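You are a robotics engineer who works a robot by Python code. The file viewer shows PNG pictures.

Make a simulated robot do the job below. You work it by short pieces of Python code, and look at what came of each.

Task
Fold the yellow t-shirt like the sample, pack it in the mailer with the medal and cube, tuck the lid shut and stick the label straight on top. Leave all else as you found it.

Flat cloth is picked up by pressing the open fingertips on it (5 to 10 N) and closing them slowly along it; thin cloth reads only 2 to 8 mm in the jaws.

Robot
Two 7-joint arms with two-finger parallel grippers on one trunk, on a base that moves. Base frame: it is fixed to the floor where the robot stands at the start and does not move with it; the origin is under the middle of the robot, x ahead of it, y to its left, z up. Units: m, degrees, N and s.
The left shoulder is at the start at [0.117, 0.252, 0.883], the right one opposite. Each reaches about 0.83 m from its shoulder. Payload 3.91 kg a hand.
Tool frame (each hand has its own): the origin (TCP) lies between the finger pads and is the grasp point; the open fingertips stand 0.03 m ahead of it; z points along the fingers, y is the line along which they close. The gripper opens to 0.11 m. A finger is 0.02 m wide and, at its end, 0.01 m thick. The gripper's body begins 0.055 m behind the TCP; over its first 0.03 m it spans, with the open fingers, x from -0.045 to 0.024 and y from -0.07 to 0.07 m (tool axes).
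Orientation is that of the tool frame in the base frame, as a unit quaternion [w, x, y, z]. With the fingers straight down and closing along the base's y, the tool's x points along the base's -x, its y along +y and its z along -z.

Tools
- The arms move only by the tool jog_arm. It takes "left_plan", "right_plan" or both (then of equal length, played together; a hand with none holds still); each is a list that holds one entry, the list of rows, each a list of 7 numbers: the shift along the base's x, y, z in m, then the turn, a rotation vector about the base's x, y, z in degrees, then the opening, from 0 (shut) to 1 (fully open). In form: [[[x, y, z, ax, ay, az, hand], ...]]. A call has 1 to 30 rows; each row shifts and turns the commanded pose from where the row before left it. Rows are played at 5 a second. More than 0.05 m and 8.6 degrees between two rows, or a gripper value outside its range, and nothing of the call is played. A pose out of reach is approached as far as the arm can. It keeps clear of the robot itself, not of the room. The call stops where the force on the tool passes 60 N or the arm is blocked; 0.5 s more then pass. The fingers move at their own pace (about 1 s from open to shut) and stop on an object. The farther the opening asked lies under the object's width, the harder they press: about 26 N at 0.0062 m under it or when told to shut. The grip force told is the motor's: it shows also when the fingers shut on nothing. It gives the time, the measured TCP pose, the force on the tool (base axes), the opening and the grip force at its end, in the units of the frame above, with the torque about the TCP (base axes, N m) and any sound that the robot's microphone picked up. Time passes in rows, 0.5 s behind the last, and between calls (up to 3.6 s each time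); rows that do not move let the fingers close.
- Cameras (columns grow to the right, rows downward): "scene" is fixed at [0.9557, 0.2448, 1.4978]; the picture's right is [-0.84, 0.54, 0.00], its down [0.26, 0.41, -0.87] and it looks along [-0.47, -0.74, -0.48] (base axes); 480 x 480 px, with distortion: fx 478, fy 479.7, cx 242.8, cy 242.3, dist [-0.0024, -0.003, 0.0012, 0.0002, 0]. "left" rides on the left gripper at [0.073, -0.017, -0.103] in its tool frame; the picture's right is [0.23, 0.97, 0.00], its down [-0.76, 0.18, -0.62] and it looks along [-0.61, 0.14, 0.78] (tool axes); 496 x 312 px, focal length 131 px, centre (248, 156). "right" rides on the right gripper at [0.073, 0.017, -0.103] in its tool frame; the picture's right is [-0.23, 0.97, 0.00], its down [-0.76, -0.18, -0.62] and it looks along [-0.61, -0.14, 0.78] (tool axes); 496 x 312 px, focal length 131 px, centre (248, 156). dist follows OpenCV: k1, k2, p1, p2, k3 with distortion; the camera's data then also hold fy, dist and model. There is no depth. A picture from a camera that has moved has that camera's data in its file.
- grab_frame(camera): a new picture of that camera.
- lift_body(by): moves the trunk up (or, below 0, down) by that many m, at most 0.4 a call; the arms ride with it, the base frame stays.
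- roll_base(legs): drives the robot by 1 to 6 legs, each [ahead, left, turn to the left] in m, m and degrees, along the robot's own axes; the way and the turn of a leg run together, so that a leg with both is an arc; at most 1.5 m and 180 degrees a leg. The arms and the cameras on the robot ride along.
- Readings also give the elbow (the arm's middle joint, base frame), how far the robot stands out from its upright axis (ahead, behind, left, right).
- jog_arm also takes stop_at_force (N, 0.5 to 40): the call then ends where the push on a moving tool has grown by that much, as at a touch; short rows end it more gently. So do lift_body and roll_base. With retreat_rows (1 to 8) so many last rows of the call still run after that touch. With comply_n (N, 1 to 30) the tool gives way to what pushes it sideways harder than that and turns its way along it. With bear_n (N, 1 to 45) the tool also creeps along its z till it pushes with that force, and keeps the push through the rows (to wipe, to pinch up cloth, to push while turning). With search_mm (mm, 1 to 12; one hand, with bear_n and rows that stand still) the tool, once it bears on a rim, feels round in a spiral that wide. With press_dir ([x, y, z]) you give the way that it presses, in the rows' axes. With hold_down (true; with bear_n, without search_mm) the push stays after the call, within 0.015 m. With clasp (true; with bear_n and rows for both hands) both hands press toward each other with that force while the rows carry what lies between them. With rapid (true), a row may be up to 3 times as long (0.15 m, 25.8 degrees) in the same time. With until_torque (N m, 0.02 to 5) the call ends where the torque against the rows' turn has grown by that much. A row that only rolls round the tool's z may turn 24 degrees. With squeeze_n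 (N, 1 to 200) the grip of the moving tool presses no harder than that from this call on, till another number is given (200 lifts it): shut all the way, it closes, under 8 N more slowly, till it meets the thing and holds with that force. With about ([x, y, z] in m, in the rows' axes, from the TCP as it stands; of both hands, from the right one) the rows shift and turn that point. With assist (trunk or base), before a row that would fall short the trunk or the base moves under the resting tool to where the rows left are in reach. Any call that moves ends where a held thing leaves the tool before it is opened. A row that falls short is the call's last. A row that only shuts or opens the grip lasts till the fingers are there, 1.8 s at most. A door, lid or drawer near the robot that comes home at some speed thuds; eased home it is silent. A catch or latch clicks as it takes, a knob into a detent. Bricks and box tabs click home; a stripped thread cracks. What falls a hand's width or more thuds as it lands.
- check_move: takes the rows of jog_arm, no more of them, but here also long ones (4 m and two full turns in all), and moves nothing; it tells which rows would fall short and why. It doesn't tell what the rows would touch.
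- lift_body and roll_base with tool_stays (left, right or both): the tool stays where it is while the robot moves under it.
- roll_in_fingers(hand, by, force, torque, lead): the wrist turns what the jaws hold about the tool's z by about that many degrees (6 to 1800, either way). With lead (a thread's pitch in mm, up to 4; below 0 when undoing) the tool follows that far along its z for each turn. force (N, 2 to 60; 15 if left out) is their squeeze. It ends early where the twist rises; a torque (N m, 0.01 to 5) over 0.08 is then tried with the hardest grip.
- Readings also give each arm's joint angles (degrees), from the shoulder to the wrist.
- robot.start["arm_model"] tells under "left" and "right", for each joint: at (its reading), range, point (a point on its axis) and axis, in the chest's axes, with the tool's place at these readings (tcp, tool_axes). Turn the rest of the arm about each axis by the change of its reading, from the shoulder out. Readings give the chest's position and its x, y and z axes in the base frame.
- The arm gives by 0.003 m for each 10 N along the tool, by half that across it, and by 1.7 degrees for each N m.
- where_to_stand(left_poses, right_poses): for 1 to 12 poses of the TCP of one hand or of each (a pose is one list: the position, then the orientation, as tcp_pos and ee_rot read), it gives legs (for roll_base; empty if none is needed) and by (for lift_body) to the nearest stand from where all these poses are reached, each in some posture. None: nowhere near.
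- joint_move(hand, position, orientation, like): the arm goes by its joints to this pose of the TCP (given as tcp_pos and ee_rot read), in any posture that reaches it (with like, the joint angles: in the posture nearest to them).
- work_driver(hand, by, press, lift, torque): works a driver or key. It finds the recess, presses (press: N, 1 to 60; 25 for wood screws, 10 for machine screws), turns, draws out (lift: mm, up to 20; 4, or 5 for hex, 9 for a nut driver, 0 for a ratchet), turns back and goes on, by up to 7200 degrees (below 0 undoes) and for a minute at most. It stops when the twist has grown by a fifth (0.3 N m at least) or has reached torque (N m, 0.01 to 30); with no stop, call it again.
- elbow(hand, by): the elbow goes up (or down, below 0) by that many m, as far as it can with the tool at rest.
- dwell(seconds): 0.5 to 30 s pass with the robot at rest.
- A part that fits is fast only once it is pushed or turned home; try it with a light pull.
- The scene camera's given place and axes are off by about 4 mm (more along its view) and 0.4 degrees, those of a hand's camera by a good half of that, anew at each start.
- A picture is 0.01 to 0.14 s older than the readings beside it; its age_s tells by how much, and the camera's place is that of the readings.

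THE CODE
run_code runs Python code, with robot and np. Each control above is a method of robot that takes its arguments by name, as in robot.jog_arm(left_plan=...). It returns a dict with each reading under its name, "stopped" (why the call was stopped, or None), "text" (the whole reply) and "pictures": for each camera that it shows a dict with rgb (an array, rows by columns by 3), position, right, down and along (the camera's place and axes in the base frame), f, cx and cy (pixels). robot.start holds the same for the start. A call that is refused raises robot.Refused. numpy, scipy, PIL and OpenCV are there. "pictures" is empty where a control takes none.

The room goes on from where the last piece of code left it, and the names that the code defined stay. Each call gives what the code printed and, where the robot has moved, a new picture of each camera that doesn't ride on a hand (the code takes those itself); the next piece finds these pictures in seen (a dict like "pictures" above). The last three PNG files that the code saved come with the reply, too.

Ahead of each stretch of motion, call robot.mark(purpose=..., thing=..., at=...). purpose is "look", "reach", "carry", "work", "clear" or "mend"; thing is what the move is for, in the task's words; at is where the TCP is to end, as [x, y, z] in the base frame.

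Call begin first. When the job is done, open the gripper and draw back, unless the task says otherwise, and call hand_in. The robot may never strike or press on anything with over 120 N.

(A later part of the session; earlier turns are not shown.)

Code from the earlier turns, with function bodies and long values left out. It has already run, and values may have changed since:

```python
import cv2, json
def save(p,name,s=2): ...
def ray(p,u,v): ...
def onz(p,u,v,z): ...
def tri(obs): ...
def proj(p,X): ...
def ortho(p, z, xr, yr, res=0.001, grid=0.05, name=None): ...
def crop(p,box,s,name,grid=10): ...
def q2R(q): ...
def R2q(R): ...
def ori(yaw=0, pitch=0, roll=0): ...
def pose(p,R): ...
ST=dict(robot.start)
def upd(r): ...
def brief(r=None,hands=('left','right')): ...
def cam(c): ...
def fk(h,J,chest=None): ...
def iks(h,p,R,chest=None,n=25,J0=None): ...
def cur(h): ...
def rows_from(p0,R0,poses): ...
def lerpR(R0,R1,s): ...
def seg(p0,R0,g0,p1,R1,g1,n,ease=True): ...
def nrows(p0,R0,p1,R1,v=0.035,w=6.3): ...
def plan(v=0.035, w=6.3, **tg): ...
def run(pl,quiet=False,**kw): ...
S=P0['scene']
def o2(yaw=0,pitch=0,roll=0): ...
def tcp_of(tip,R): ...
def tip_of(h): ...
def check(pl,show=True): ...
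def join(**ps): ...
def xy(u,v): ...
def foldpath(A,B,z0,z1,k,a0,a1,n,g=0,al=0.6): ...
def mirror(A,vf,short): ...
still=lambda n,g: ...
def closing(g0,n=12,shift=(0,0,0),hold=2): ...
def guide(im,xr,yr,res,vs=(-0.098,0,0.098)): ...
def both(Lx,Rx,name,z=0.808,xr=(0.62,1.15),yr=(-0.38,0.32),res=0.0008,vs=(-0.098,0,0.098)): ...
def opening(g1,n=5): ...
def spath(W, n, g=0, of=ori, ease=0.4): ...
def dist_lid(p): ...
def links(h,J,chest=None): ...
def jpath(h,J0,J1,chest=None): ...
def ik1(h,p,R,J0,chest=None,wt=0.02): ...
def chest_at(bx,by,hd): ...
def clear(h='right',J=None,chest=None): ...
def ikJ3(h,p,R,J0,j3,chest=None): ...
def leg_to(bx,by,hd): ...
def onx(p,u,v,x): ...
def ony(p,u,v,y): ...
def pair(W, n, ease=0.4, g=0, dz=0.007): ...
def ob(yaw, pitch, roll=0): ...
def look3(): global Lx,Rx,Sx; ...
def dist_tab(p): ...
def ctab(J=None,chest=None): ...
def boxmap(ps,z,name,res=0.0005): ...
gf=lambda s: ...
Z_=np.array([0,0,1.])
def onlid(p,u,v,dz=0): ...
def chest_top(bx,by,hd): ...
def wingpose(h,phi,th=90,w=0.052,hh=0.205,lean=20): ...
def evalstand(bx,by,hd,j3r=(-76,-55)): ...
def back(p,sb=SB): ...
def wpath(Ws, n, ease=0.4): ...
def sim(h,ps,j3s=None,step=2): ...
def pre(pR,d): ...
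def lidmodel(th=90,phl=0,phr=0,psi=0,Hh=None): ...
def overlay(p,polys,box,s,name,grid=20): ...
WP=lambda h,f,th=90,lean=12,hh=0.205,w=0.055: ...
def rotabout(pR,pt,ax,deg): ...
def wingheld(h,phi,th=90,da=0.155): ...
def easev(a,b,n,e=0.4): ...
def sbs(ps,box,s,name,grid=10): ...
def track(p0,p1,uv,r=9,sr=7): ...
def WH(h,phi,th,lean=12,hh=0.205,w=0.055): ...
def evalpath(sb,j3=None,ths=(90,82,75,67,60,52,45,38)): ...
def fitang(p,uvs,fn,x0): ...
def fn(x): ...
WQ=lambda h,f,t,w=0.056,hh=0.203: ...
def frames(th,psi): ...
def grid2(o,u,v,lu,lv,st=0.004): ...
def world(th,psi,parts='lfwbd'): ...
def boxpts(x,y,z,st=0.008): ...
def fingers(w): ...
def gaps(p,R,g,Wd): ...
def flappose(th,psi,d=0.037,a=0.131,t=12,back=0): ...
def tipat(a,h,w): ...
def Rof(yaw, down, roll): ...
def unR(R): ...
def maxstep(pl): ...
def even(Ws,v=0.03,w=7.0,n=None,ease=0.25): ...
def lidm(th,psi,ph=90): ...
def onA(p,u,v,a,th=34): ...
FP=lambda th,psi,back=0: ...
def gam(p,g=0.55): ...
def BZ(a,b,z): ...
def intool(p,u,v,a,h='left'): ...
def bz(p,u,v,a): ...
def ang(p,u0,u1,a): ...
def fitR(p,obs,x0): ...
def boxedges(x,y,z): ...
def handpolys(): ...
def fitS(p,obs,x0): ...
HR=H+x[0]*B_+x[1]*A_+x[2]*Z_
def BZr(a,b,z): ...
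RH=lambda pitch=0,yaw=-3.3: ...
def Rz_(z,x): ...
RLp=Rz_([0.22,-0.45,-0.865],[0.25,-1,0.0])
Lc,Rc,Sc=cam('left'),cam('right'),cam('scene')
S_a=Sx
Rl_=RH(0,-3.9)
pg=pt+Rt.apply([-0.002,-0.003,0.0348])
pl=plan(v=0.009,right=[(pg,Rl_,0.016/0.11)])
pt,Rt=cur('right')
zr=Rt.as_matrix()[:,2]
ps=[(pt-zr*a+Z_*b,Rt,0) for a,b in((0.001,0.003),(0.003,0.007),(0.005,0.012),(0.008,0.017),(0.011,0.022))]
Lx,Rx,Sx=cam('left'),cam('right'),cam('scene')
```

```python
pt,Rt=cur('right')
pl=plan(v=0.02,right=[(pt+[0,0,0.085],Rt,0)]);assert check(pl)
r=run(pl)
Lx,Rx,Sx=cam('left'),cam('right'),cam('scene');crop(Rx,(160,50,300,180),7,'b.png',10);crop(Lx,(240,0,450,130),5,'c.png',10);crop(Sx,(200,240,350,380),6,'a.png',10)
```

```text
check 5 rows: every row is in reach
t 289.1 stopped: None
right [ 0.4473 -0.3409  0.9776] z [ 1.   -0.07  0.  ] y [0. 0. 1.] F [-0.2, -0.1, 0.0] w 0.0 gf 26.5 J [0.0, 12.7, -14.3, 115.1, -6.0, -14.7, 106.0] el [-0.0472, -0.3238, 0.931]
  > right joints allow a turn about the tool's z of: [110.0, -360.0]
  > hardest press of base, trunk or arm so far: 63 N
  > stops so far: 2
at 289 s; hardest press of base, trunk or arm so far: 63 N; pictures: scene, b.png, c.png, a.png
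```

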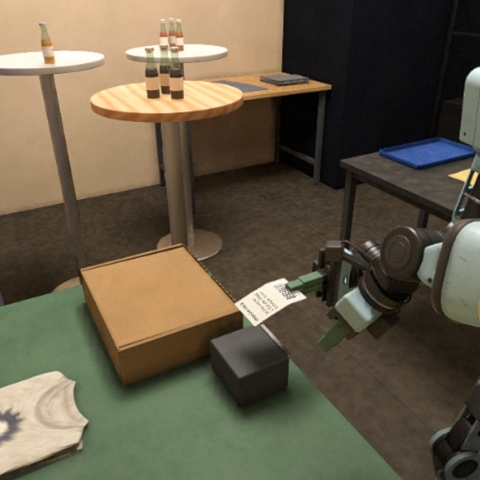

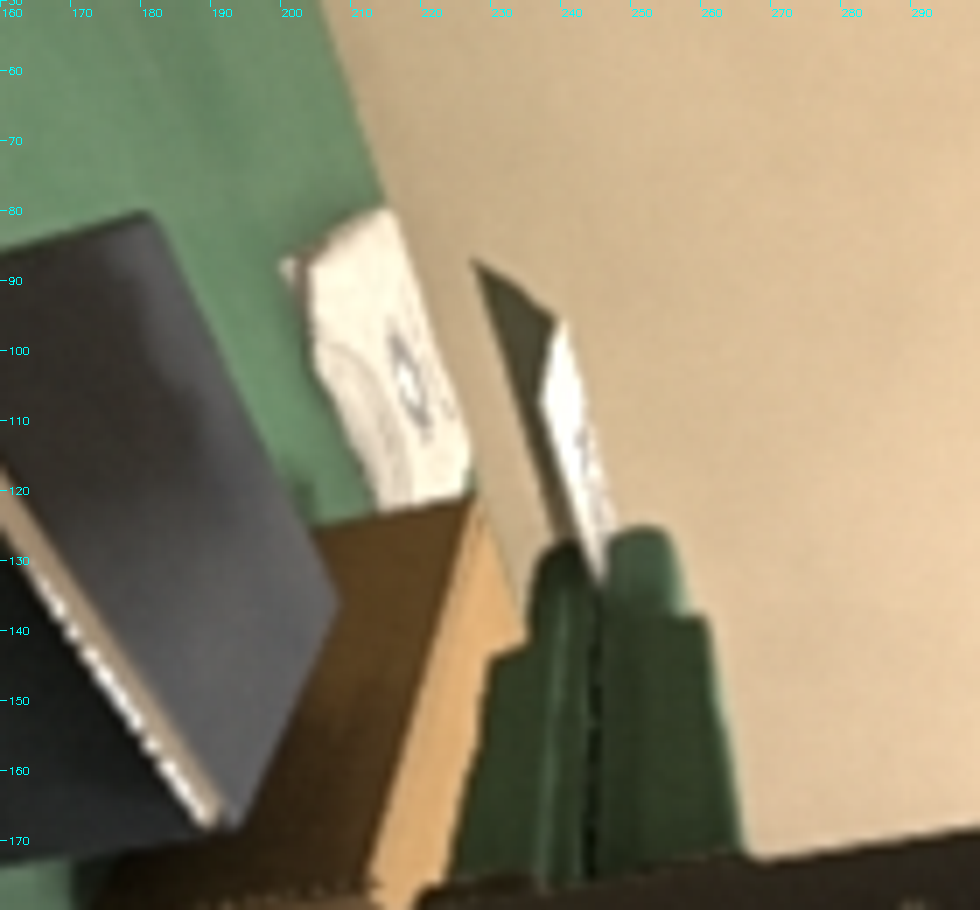

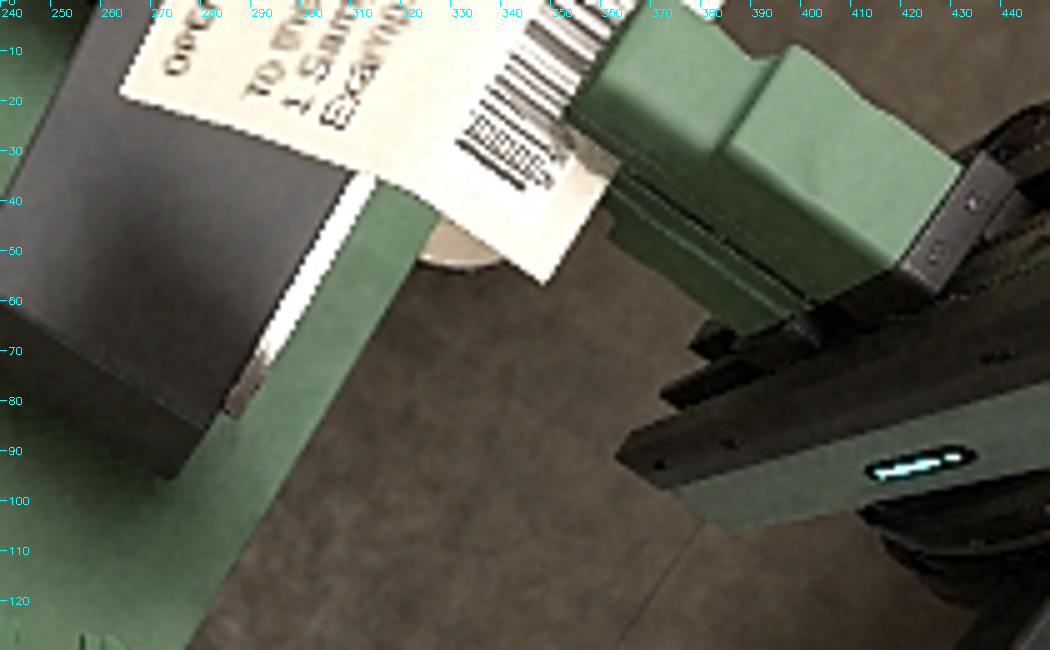

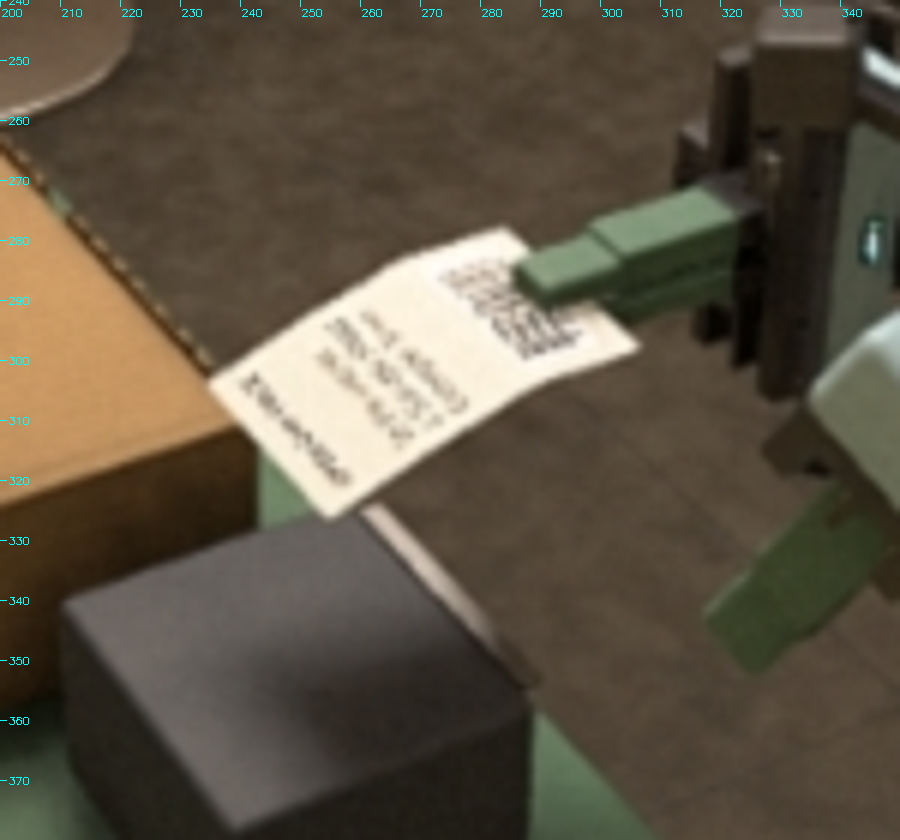

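```python
crop(S_a,(70,235,255,390),6,'a.png',10)
def subedge(p,a,b,half=3,n=25):
    # fit a straight edge near the segment a-b (pixels), return points on it
    g=cv2.GaussianBlur(p['rgb'].astype(np.float32),(0,0),0.6);a=np.array(a,float);b=np.array(b,float);t=(b-a)/np.linalg.norm(b-a);nn=np.array([-t[1],t[0]]);out=[]
    for s in np.linspace(0.08,0.92,n):
        c=a+(b-a)*s;o=np.arange(-half,half+0.01,0.1);q=(c+o[:,None]*nn-0.5).astype(np.float32)
        v=cv2.remap(g,q[None,:,0],q[None,:,1],cv2.INTER_CUBIC)[0];d=np.linalg.norm(np.gradient(cv2.blur(v[:,None],(1,7))[:,0],axis=0),axis=1);out.append(c+o[np.argmax(d)]*nn)
    return np.array(out)
def lineon(p,a,b,z,**k):
    P=np.array([onz(p,*q,z)[:2] for q in subedge(p,a,b,**k)])
    for it in range(3):
        c=P.mean(0);d=np.linalg.svd(P-c)[2][0];e=(P-c)@np.array([-d[1],d[0]]);P=P[np.abs(e)<max(2*e.std(),3e-4)]
    an=np.degrees(np.arctan2(d[1],d[0]));return c.round(4),round((an+45)%90-45,2),round(e.std(),4)
print('scene back',lineon(S_a,(80,269.5),(118.5,350.5),0.887),'right',lineon(S_a,(80,269),(181,243.5),0.886),'left',lineon(S_a,(119,351),(243,310),0.886),'front',lineon(S_a,(182,243.5),(243,309),0.886))
print('scene label',lineon(S,(226.3,341.3),(276.6,323),0.872),lineon(S,(246.5,366),(298.2,344.8),0.872),lineon(S,(226.3,341.3),(246.5,366),0.872),lineon(S,(276.6,323),(298.2,344.8),0.872))
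print('left cam back',lineon(Lc,(180,90),(219,0),0.892),'left',lineon(Lc,(180,91.5),(232,122),0.892),'front',lineon(Lc,(300,160),(345,88),0.892))
```

```text
scene back (array([ 0.7704, -0.6024]), np.float64(-3.83), np.float64(0.0003)) right (array([ 0.6371, -0.7736]), np.float64(-7.01), np.float64(0.003)) left (array([ 0.6577, -0.4482]), np.float64(-3.75), np.float64(0.0004)) front (array([ 0.5116, -0.5765]), np.float64(-3.65), np.float64(0.0003))
scene label (array([ 0.5303, -0.3824]), np.float64(-3.57), np.float64(0.0005)) (array([ 0.537 , -0.3054]), np.float64(-3.99), np.float64(0.0005)) (array([ 0.5892, -0.346 ]), np.float64(-3.76), np.float64(0.0004)) (array([ 0.4733, -0.3398]), np.float64(-3.51), np.float64(0.0004))
left cam back (array([ 0.7765, -0.5573]), np.float64(-3.39), np.float64(0.0003)) left (array([ 0.7238, -0.4623]), np.float64(-4.46), np.float64(0.0002)) front (array([ 0.5112, -0.5317]), np.float64(-5.77), np.float64(0.0021))
at 289 s; hardest press of base, trunk or arm so far: 63 N; pictures: a.png
```

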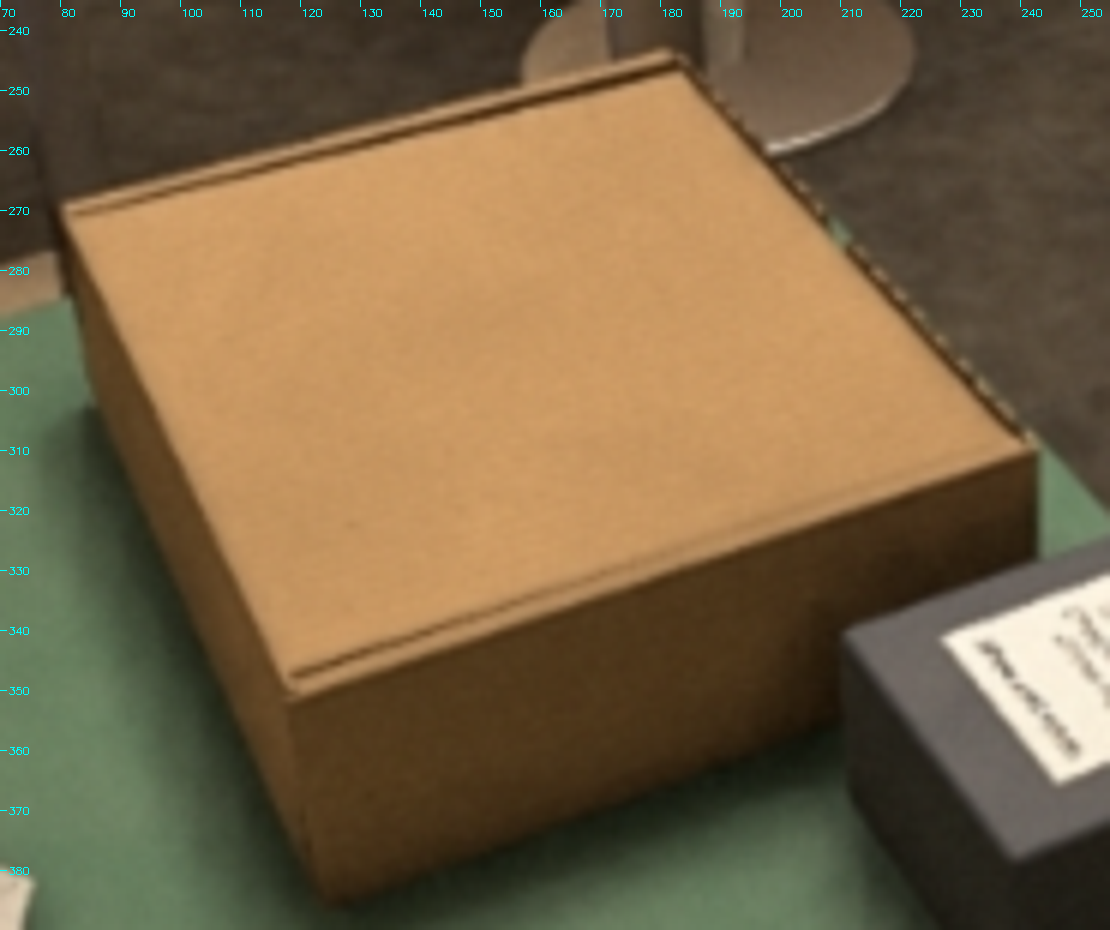

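```python
robot.mark(purpose='carry',thing='label',at=[0.562,-0.61,0.91])
r=upd(robot.roll_base(legs=[leg_to(0.182,-0.298,-18.3)]));brief(r);print(ST['robot x, y, heading'],ctab())
Lx,Rx,Sx=cam('left'),cam('right'),cam('scene');save(Lx,'a.png',2);save(Rx,'b.png',2);crop(Sx,(60,180,310,400),4,'c.png',10)
```

```text
t 291.4 stopped: None
left [ 0.6519 -0.4424  1.0257] z [ 0.22 -0.45 -0.87] y [-0.96 -0.24 -0.11] F [0.5, 1.1, -0.5] w 0.0133 gf 0.1 J [100.1, 24.7, -104.6, 102.3, -110.5, 51.7, 27.6] el [0.6119, -0.0551, 1.264]
right [ 0.5766 -0.6168  0.9768] z [ 1.   -0.07  0.  ] y [-0. -0.  1.] F [0.0, -0.1, -0.3] w 0.0 gf 26.1 J [0.0, 12.7, -14.3, 115.0, -6.0, -14.6, 106.1] el [0.0812, -0.5961, 0.9311]
  > hardest press of base, trunk or arm so far: 63 N
  > stops so far: 2
[0.1899, -0.2967, -18.7] 0.327
at 291 s; hardest press of base, trunk or arm so far: 63 N; pictures: scene, a.png, b.png, c.png
```

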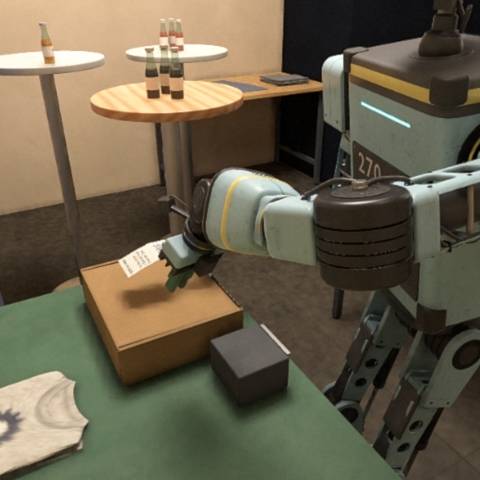

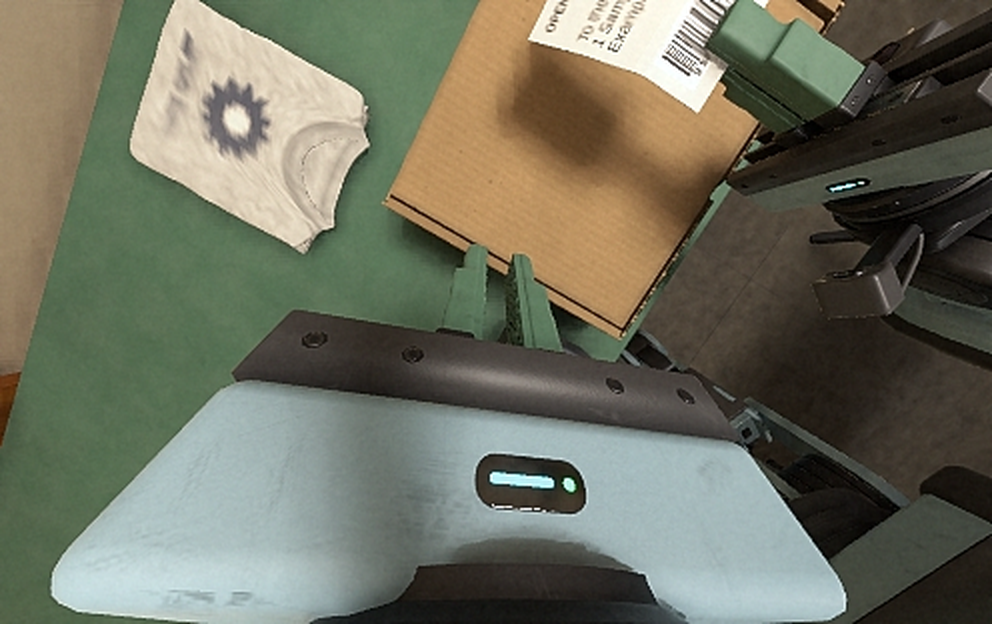

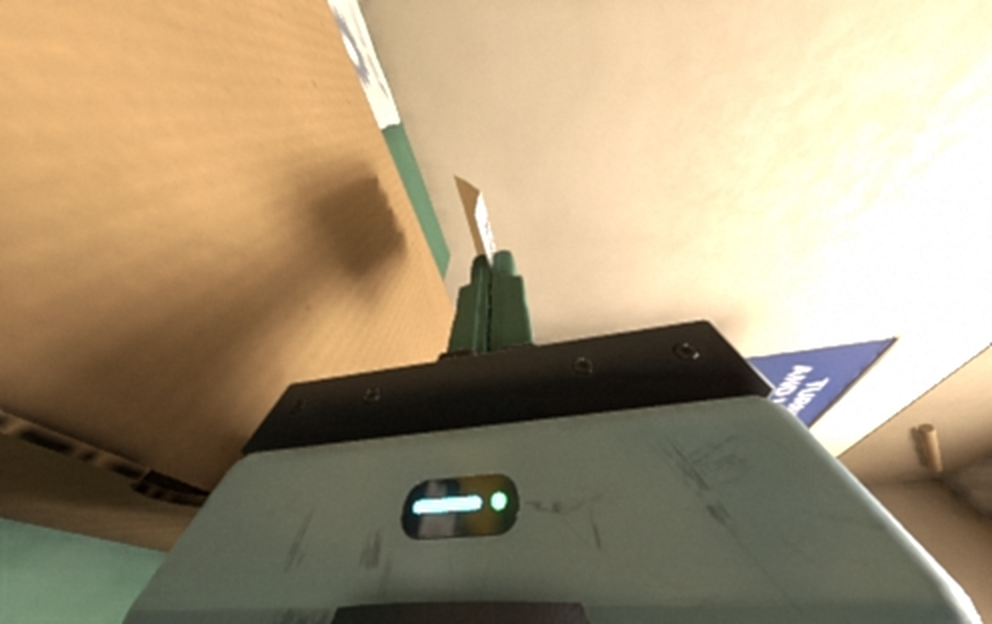

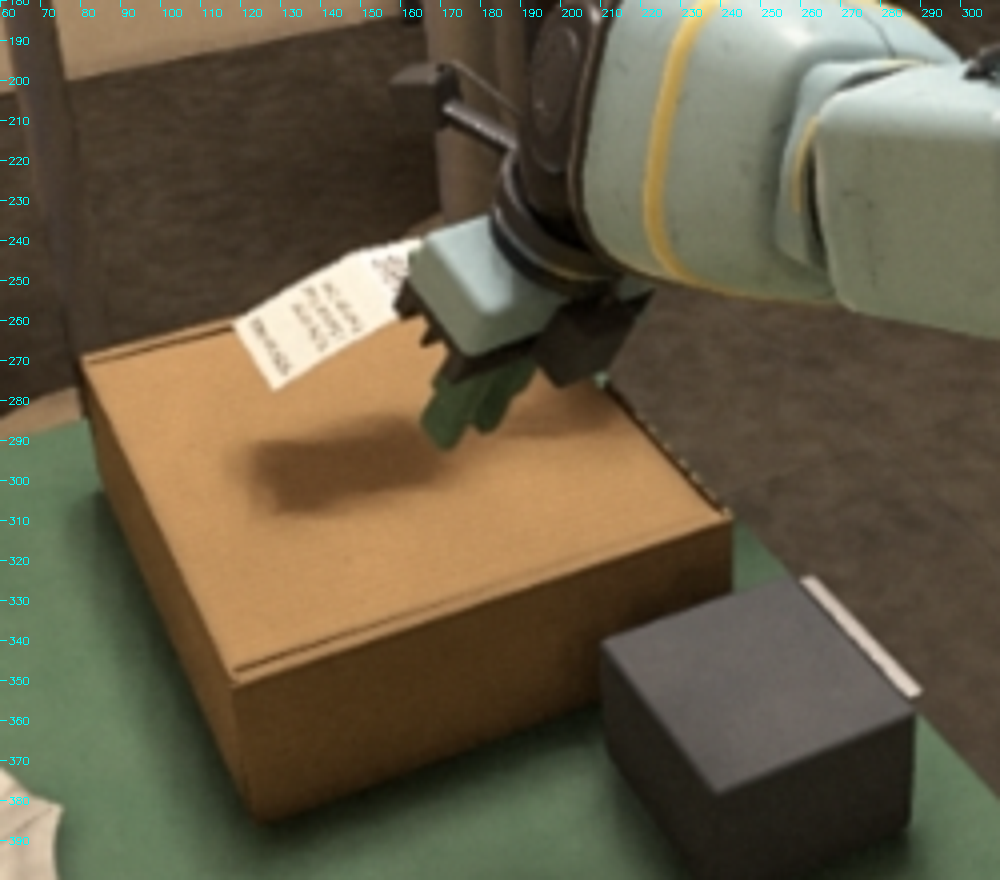

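```python
pt,Rt=cur('right')
def ontoolx(p,u,v,x):
    o,d=ray(p,u,v);ax=Rt.as_matrix()[:,0];X=o+d*(x-(o-pt)@ax)/(d@ax);return Rt.inv().apply(X-pt).round(4)
for k,uv in(('near',(237.2,107.5)),('hinge',(239.3,95.5)),('far',(227.3,87.5))): print(k,ontoolx(Rx,*uv,0.0385))
X,e=tri([(Sx,128.5,277.3),(Lx,264.2,20)]);print('far left by scene+left',X.round(4),e,Rt.inv().apply(X-pt).round(4))
print('far edge yaw (scene)',lineon(Sx,(118,261),(128.5,277.3),0.953,half=2,n=15))
# laying arc, in the mailer's frame (right-hand coordinates)
YW=-3.95;Uf=np.array([np.cos(np.radians(YW)),np.sin(np.radians(YW)),0]);ZL=0.886
Cb=np.array([0.638,-0.614,ZL]);far=Cb+Uf*(0.059-0.008)
TILT=20;Rlay=RH(TILT,YW)
def laypose(beta,dz=0):
    hinge=far-Uf*0.0785*np.cos(np.radians(beta))+Z_*(0.0785*np.sin(np.radians(beta))+dz)
    return tcp_of(hinge-0.0205*Rlay.as_matrix()[:,2],Rlay),Rlay
H=HR+[0.0,0.004,0];Wd=world(-0.5,90,'lb')
J=np.array(ST['right_joint angles'])
for b,dz in((37,0.012),(37,0),(30,0),(22,0),(14,0),(4,0)):
    p,R=laypose(b,dz);J,e=ik1('right',p,R,J);print(b,p.round(4),J.round(),round(e,2),ctab(J),gaps(p,R,0,Wd))
```

```text
near [ 0.0385 -0.0008  0.0079]
hinge [ 0.0385 -0.001   0.0462]
far [ 0.0385 -0.0229  0.1107]
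far left by scene+left [ 0.7022 -0.6025  0.9465] [0.0051, 0.0051] [ 0.0232 -0.0306  0.1242]
far edge yaw (scene) (array([ 0.7018, -0.6218]), np.float64(-3.66), np.float64(0.0004))
37 [ 0.579  -0.6099  0.9625] [  6.  16. -18. 121.   1. -44. 104.] 0.0 0.311 {'l': (0.031, 0.056), 'b': (0.028, 0.079)}
37 [ 0.579  -0.6099  0.9505] [  5.  16. -18. 119.   1. -42. 104.] 0.0 0.315 {'l': (0.019, 0.044), 'b': (0.016, 0.068)}
30 [ 0.5737 -0.6096  0.9425] [  4.  16. -18. 119.   0. -40. 104.] 0.0 0.318 {'l': (0.015, 0.036), 'b': (0.009, 0.059)}
22 [ 0.5689 -0.6092  0.9327] [  2.  16. -18. 118.  -0. -38. 104.] 0.0 0.321 {'l': (0.016, 0.027), 'b': (0.008, 0.048)}
14 [ 0.5655 -0.609   0.9223] [  1.  16. -18. 117.  -0. -36. 104.] 0.0 0.325 {'l': (0.015, 0.016), 'b': (0.007, 0.037)}
4 [ 0.5634 -0.6088  0.9087] [  0.  16. -18. 115.  -1. -34. 104.] 0.0 0.33 {'l': (0.013, 0.003), 'b': (0.005, 0.024)}
at 291 s; hardest press of base, trunk or arm so far: 63 N; pictures: none, as the robot has not moved
```

```python
ZL=0.8845;Cb=np.array([0.638,-0.614,ZL]);far=Cb+Uf*(0.0575-0.010)
def laypose(beta,dz=0):
    hinge=far-Uf*0.077*np.cos(np.radians(beta))+Z_*(0.077*np.sin(np.radians(beta))+dz)
    return tcp_of(hinge-0.0165*Rlay.as_matrix()[:,2],Rlay),Rlay
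print(gaps(*laypose(3.5),0,Wd))
pl=plan(v=0.02,w=3.5,right=[(*laypose(39.5,0.01),0)],left=[(tcp_of([0.665,-0.535,0.955],RLp),RLp,0)]);assert check(pl)
robot.mark(purpose='carry',thing='label',at=[float(x) for x in laypose(3.5)[0]])
r=run(pl)
Lx,Rx,Sx=cam('left'),cam('right'),cam('scene');save(Lx,'a.png',2);crop(Rx,(150,40,290,170),7,'b.png',10);crop(Sx,(60,200,260,400),5,'c.png',10)
```

```text
{'l': (0.01, 0.001), 'b': (0.002, 0.021)}
check 6 rows: every row is in reach
t 293.1 stopped: None
right [ 0.5811 -0.6083  0.96  ] z [ 0.94 -0.07 -0.34] y [ 0.34 -0.03  0.94] F [0.0, 0.3, 0.0] w 0.0 gf 26.3 J [6.3, 15.8, -18.4, 119.6, 0.8, -43.7, 104.7] el [0.1087, -0.6219, 0.935]
left [ 0.6563 -0.5199  0.9816] z [ 0.22 -0.45 -0.87] y [-0.96 -0.24 -0.12] F [0.3, 1.1, -0.6] w 0.0 gf 18.9 J [93.7, 10.4, -104.3, 84.1, -111.2, 49.5, 24.8] el [0.601, -0.137, 1.228]
  > left joints allow a turn about the tool's z of: [200.0, -190.0]
  > right joints allow a turn about the tool's z of: [60.0, -360.0]
  > hardest press of base, trunk or arm so far: 63 N
  > stops so far: 2
at 293 s; hardest press of base, trunk or arm so far: 63 N; pictures: scene, a.png, b.png, c.png
```

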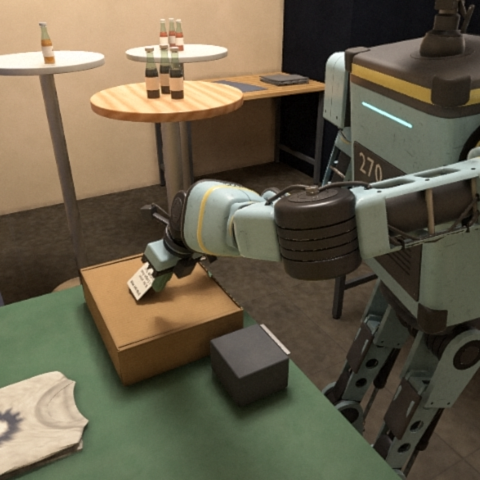

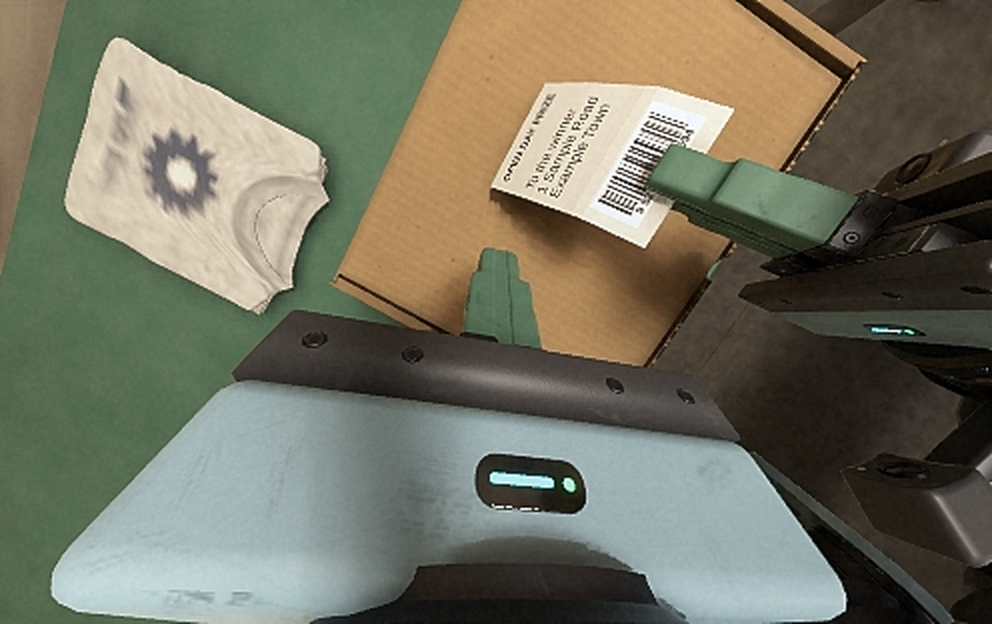

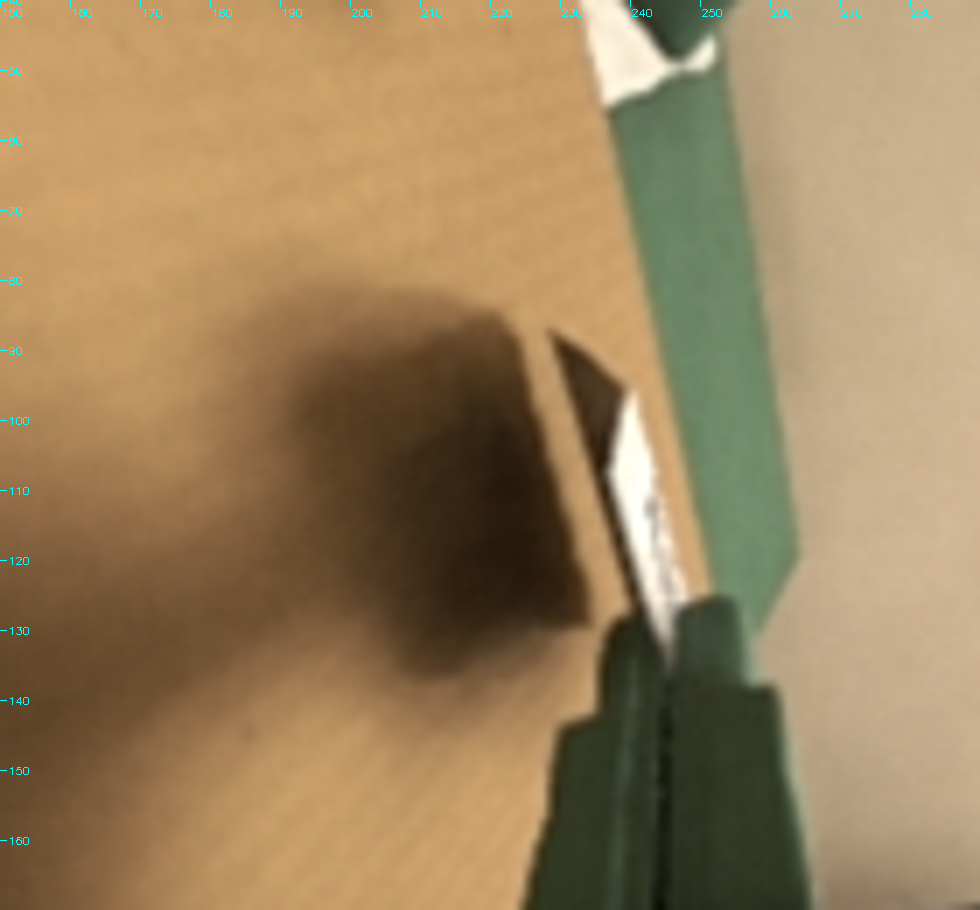

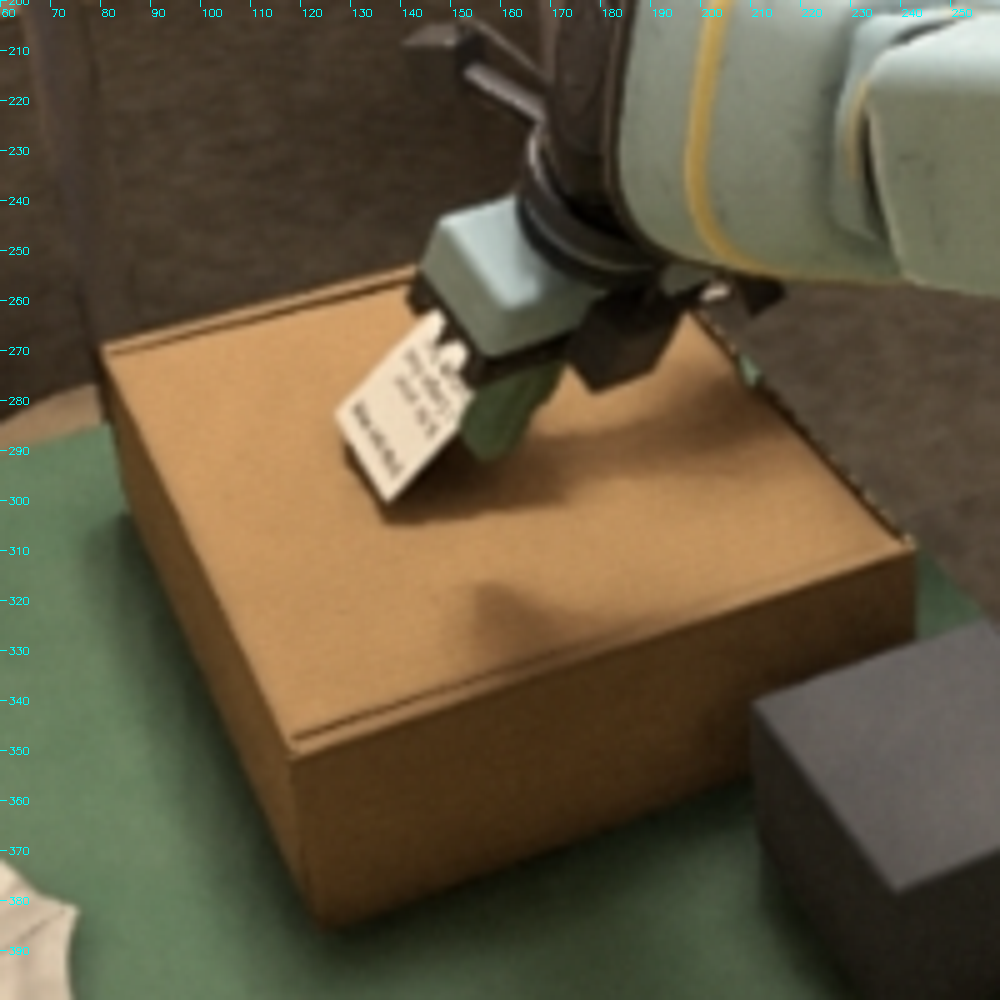

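```python
zL=0.892
print('back',lineon(Lx,(167,138),(230,1),zL),'left',lineon(Lx,(166,141),(213,166),zL,half=2),'front',lineon(Lx,(372,127),(432,31),zL,half=2),'right',lineon(Lx,(390,0),(433,30),zL,half=2))
print('label far',lineon(Lx,(245,94),(272.5,41.5),zL+0.008,half=2),'near',lineon(Lx,(322,124),(331,109),zL+0.063,half=2,n=10),lineon(Lx,(357,71),(367,54),zL+0.063,half=2,n=10))
a,b=onz(Lx,322.3,124,zL+0.063),onz(Lx,367.3,53.8,zL+0.063);print(a,b,np.linalg.norm(a-b),np.degrees(np.arctan2(*(a-b)[[1,0]]))-90)
a,b=onz(Lx,245,94,zL+0.008),onz(Lx,272.5,41.5,zL+0.008);print(a,b,np.linalg.norm(a-b),np.degrees(np.arctan2(*(a-b)[[1,0]]))-90)
print('corners',onz(Lx,166,140.5,zL),onz(Lx,433.5,30.5,zL))
print('scene far edge',lineon(Sx,(127,282.5),(137.7,300.3),0.895,half=2,n=15))
```

```text
back (array([ 0.7732, -0.5906]), np.float64(-3.48), np.float64(0.0002)) left (array([ 0.7418, -0.4619]), np.float64(-3.74), np.float64(0.0002)) front (array([ 0.4896, -0.715 ]), np.float64(-0.03), np.float64(0.0008)) right (array([ 0.5255, -0.7889]), np.float64(-3.84), np.float64(0.0001))
label far (array([ 0.6917, -0.6279]), np.float64(-4.01), np.float64(0.0001)) near (array([ 0.5912, -0.5902]), np.float64(-4.17), np.float64(0.0001)) (array([ 0.5861, -0.6548]), np.float64(-5.04), np.float64(0.0001))
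[ 0.5922 -0.5811  0.955 ] [ 0.586  -0.6644  0.955 ] 0.0835629360765576 -4.250277851897522
[ 0.6941 -0.5868  0.9   ] [ 0.6891 -0.6675  0.9   ] 0.08081595643420597 -3.5891036099480544
corners [ 0.7816 -0.4677  0.892 ] [ 0.4851 -0.786   0.892 ]
scene far edge (array([ 0.6909, -0.6173]), np.float64(-4.38), np.float64(0.0002))
at 293 s; hardest press of base, trunk or arm so far: 63 N; pictures: none, as the robot has not moved
```

```python
far=far-Uf*0.004;Rlay=RH(TILT,YW+0.2)
ps=[(*laypose(39.5,0.005),0)]+[(*laypose(b),0) for b in(39.5,36,32,28,24,20,16,12,8,5)]
r=run(join(right=ps),stop_at_force=3)
print(tip_of('right'))
Lx,Rx,Sx=cam('left'),cam('right'),cam('scene');save(Lx,'a.png',2);crop(Rx,(150,40,290,170),7,'b.png',10);crop(Sx,(60,200,260,400),5,'c.png',10)
```

```text
t 295.8 stopped: None
right [ 0.5613 -0.6087  0.9071] z [ 0.94 -0.06 -0.34] y [ 0.34 -0.02  0.94] F [-0.1, 0.0, -0.1] w 0.0 gf 26.1 J [0.5, 16.5, -18.0, 114.8, -1.0, -33.3, 105.1] el [0.077, -0.6149, 0.9352]
  > right joints allow a turn about the tool's z of: [70.0, -360.0]
  > hardest press of base, trunk or arm so far: 63 N
  > stops so far: 2
[ 0.5895 -0.6106  0.8969]
at 296 s; hardest press of base, trunk or arm so far: 63 N; pictures: scene, a.png, b.png, c.png
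```

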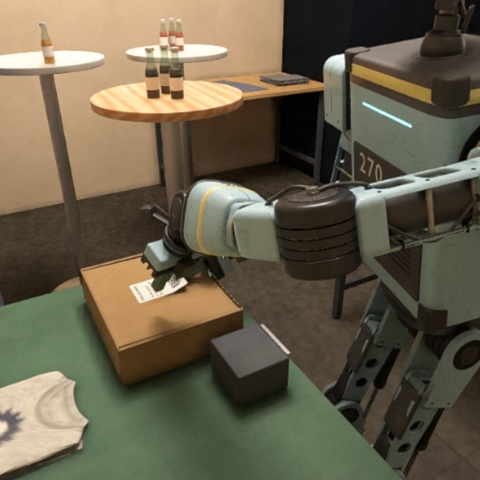

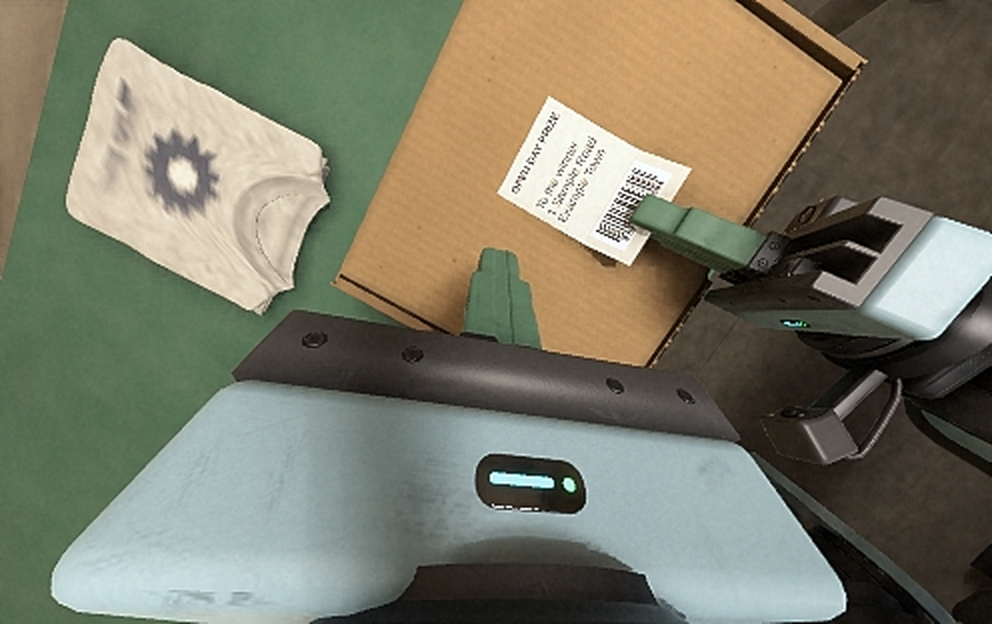

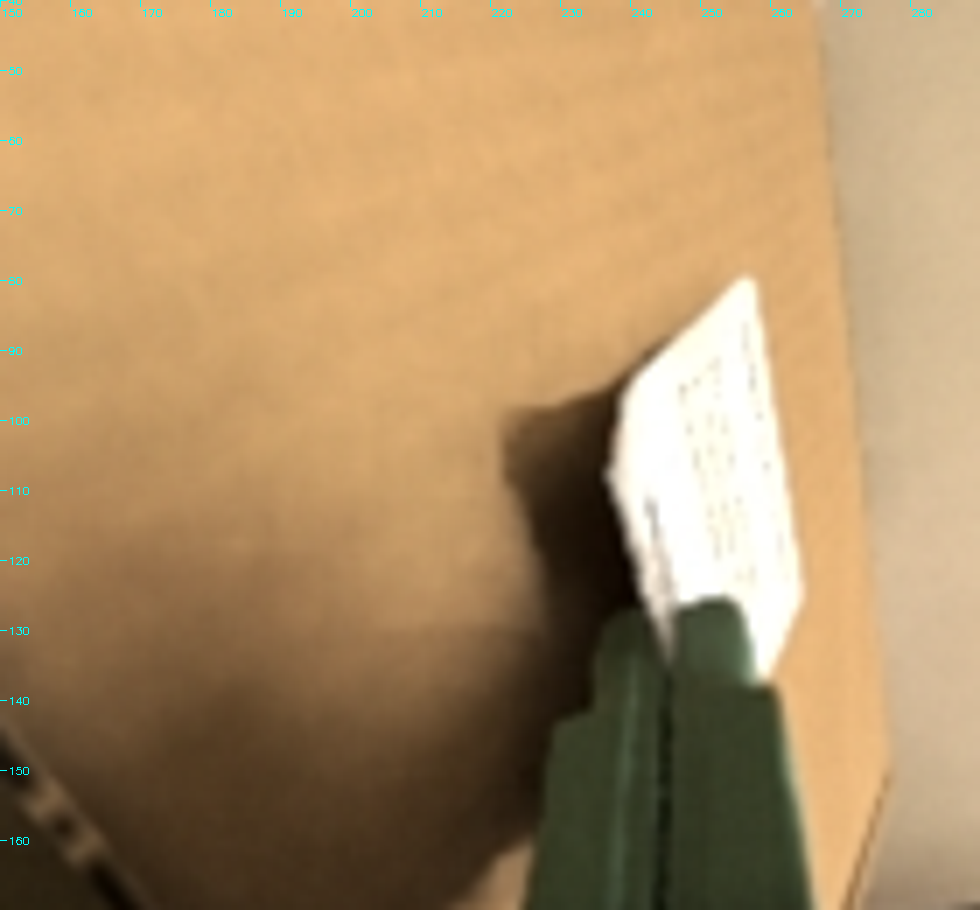

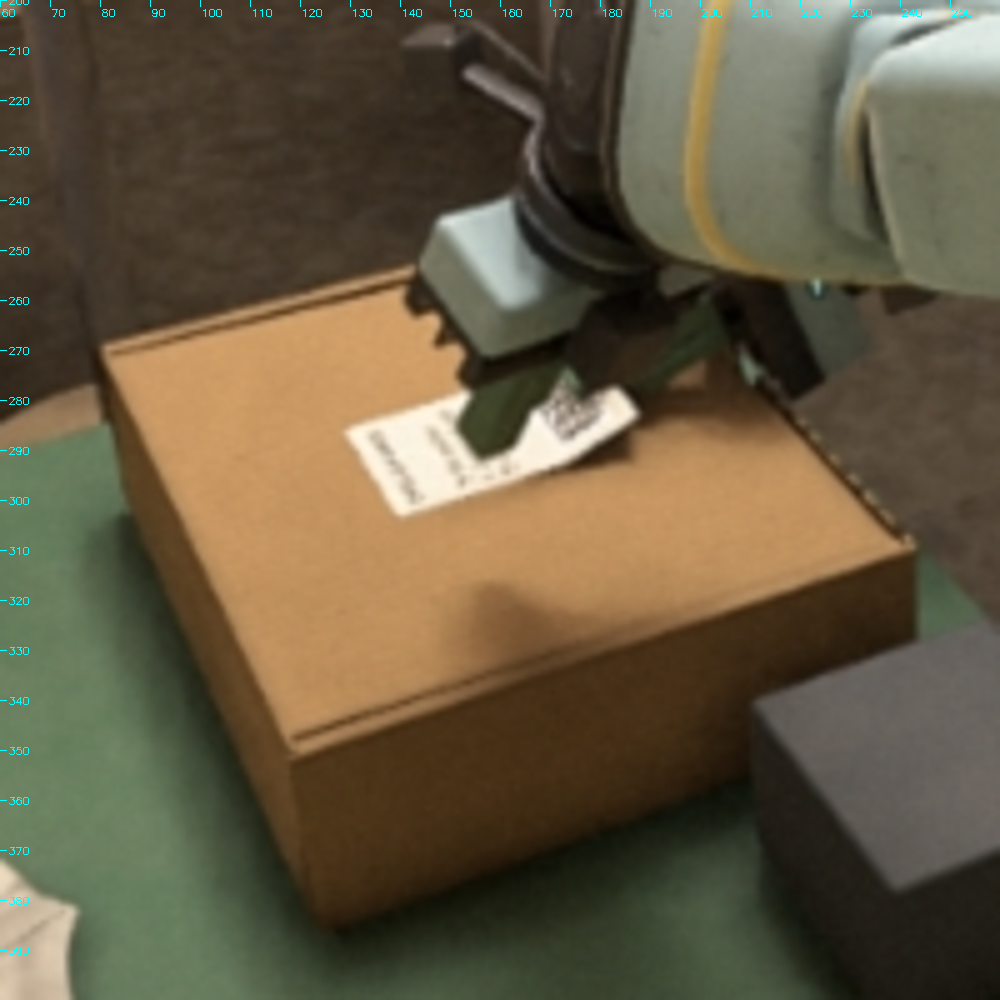

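```python
zL=0.889
fl_,fr_=onz(Lx,248.7,96,zL),onz(Lx,274.5,48,zL);print(fl_,fr_,np.linalg.norm(fl_-fr_),lineon(Lx,(248.7,96),(274.5,48),zL,half=2),lineon(Lx,(248.7,96),(290,121),zL,half=2))
fc=(fl_+fr_)/2
corners=RLp.apply([[i*0.01,j*0.01,0] for i in(1,-1) for j in(1,-1)]);low=corners[np.argmin(corners[:,2])];print(low)
def presspose(s,dz): return tcp_of(fc-Uf*s-low*[0.8,0.8,1]+Z_*dz,RLp),RLp
pl=join(left=even([(*cur('left'),0),(*presspose(0.022,0.035),0),(*presspose(0.022,0.008),0)],0.02));assert check(pl)
robot.mark(purpose='work',thing='label',at=[float(x) for x in presspose(0.022,0)[0]])
r=run(pl,quiet=True);Fb=np.array(ST['left_wrist_force'])
r=run({'left':[[0,0,-0.002,0,0,0,0]]*12},stop_at_force=6);brief(r,('right',));print(Fb,tip_of('left')+low)
Lx,Rx,Sx=cam('left'),cam('right'),cam('scene');save(Lx,'a.png',2);crop(Rx,(150,40,290,170),7,'b.png',10);crop(Sx,(60,200,260,400),5,'c.png',10)
```

```text
[ 0.6901 -0.5895  0.889 ] [ 0.6847 -0.6681  0.889 ] 0.07879093381986435 (array([ 0.6873, -0.6285]), np.float64(-3.28), np.float64(0.0001)) (array([ 0.6532, -0.5861]), np.float64(-3.27), np.float64(0.0001))
[-0.0112  0.0062 -0.0061]
check 7 rows: every row is in reach
t 299.1 stopped: stopped in row 4 (left hand): the force on the tool changed by as much as was asked; the commanded pose now lies on the row's line, as far along as the tool got
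left [ 0.6674 -0.6188  0.9259] z [ 0.22 -0.45 -0.86] y [-0.96 -0.24 -0.12] F [-0.5, 0.1, 1.0] w 0.0 gf 19.0 J [84.0, -11.2, -102.2, 47.4, -104.4, 45.2, 6.9] el [0.5409, -0.248, 1.1761]
  > left joints allow a turn about the tool's z of: [180.0, -170.0]
  > hardest press of base, trunk or arm so far: 63 N
  > stops so far: 2
  > stopped in row 4 (left hand): the force on the tool changed by as much as was asked; the commanded pose now lies on the row's line, as far along as the tool got
t 299.1 stopped: stopped in row 4 (left hand): the force on the tool changed by as much as was asked; the commanded pose now lies on the row's line, as far along as the tool got
right [ 0.5613 -0.6087  0.9073] z [ 0.94 -0.06 -0.34] y [ 0.34 -0.02  0.94] F [-0.3, 0.0, 0.1] w 0.0 gf 25.8 J [0.5, 16.5, -18.1, 114.8, -0.9, -33.3, 105.1] el [0.0769, -0.615, 0.9348]
  > left joints allow a turn about the tool's z of: [180.0, -170.0]
  > hardest press of base, trunk or arm so far: 63 N
  > stops so far: 2
  > stopped in row 4 (left hand): the force on the tool changed by as much as was asked; the commanded pose now lies on the row's line, as far along as the tool got
[ 0.5  1.2 -0.6] [ 0.6628 -0.6262  0.8939]
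at 299 s; hardest press of base, trunk or arm so far: 63 N; pictures: scene, a.png, b.png, c.png
```

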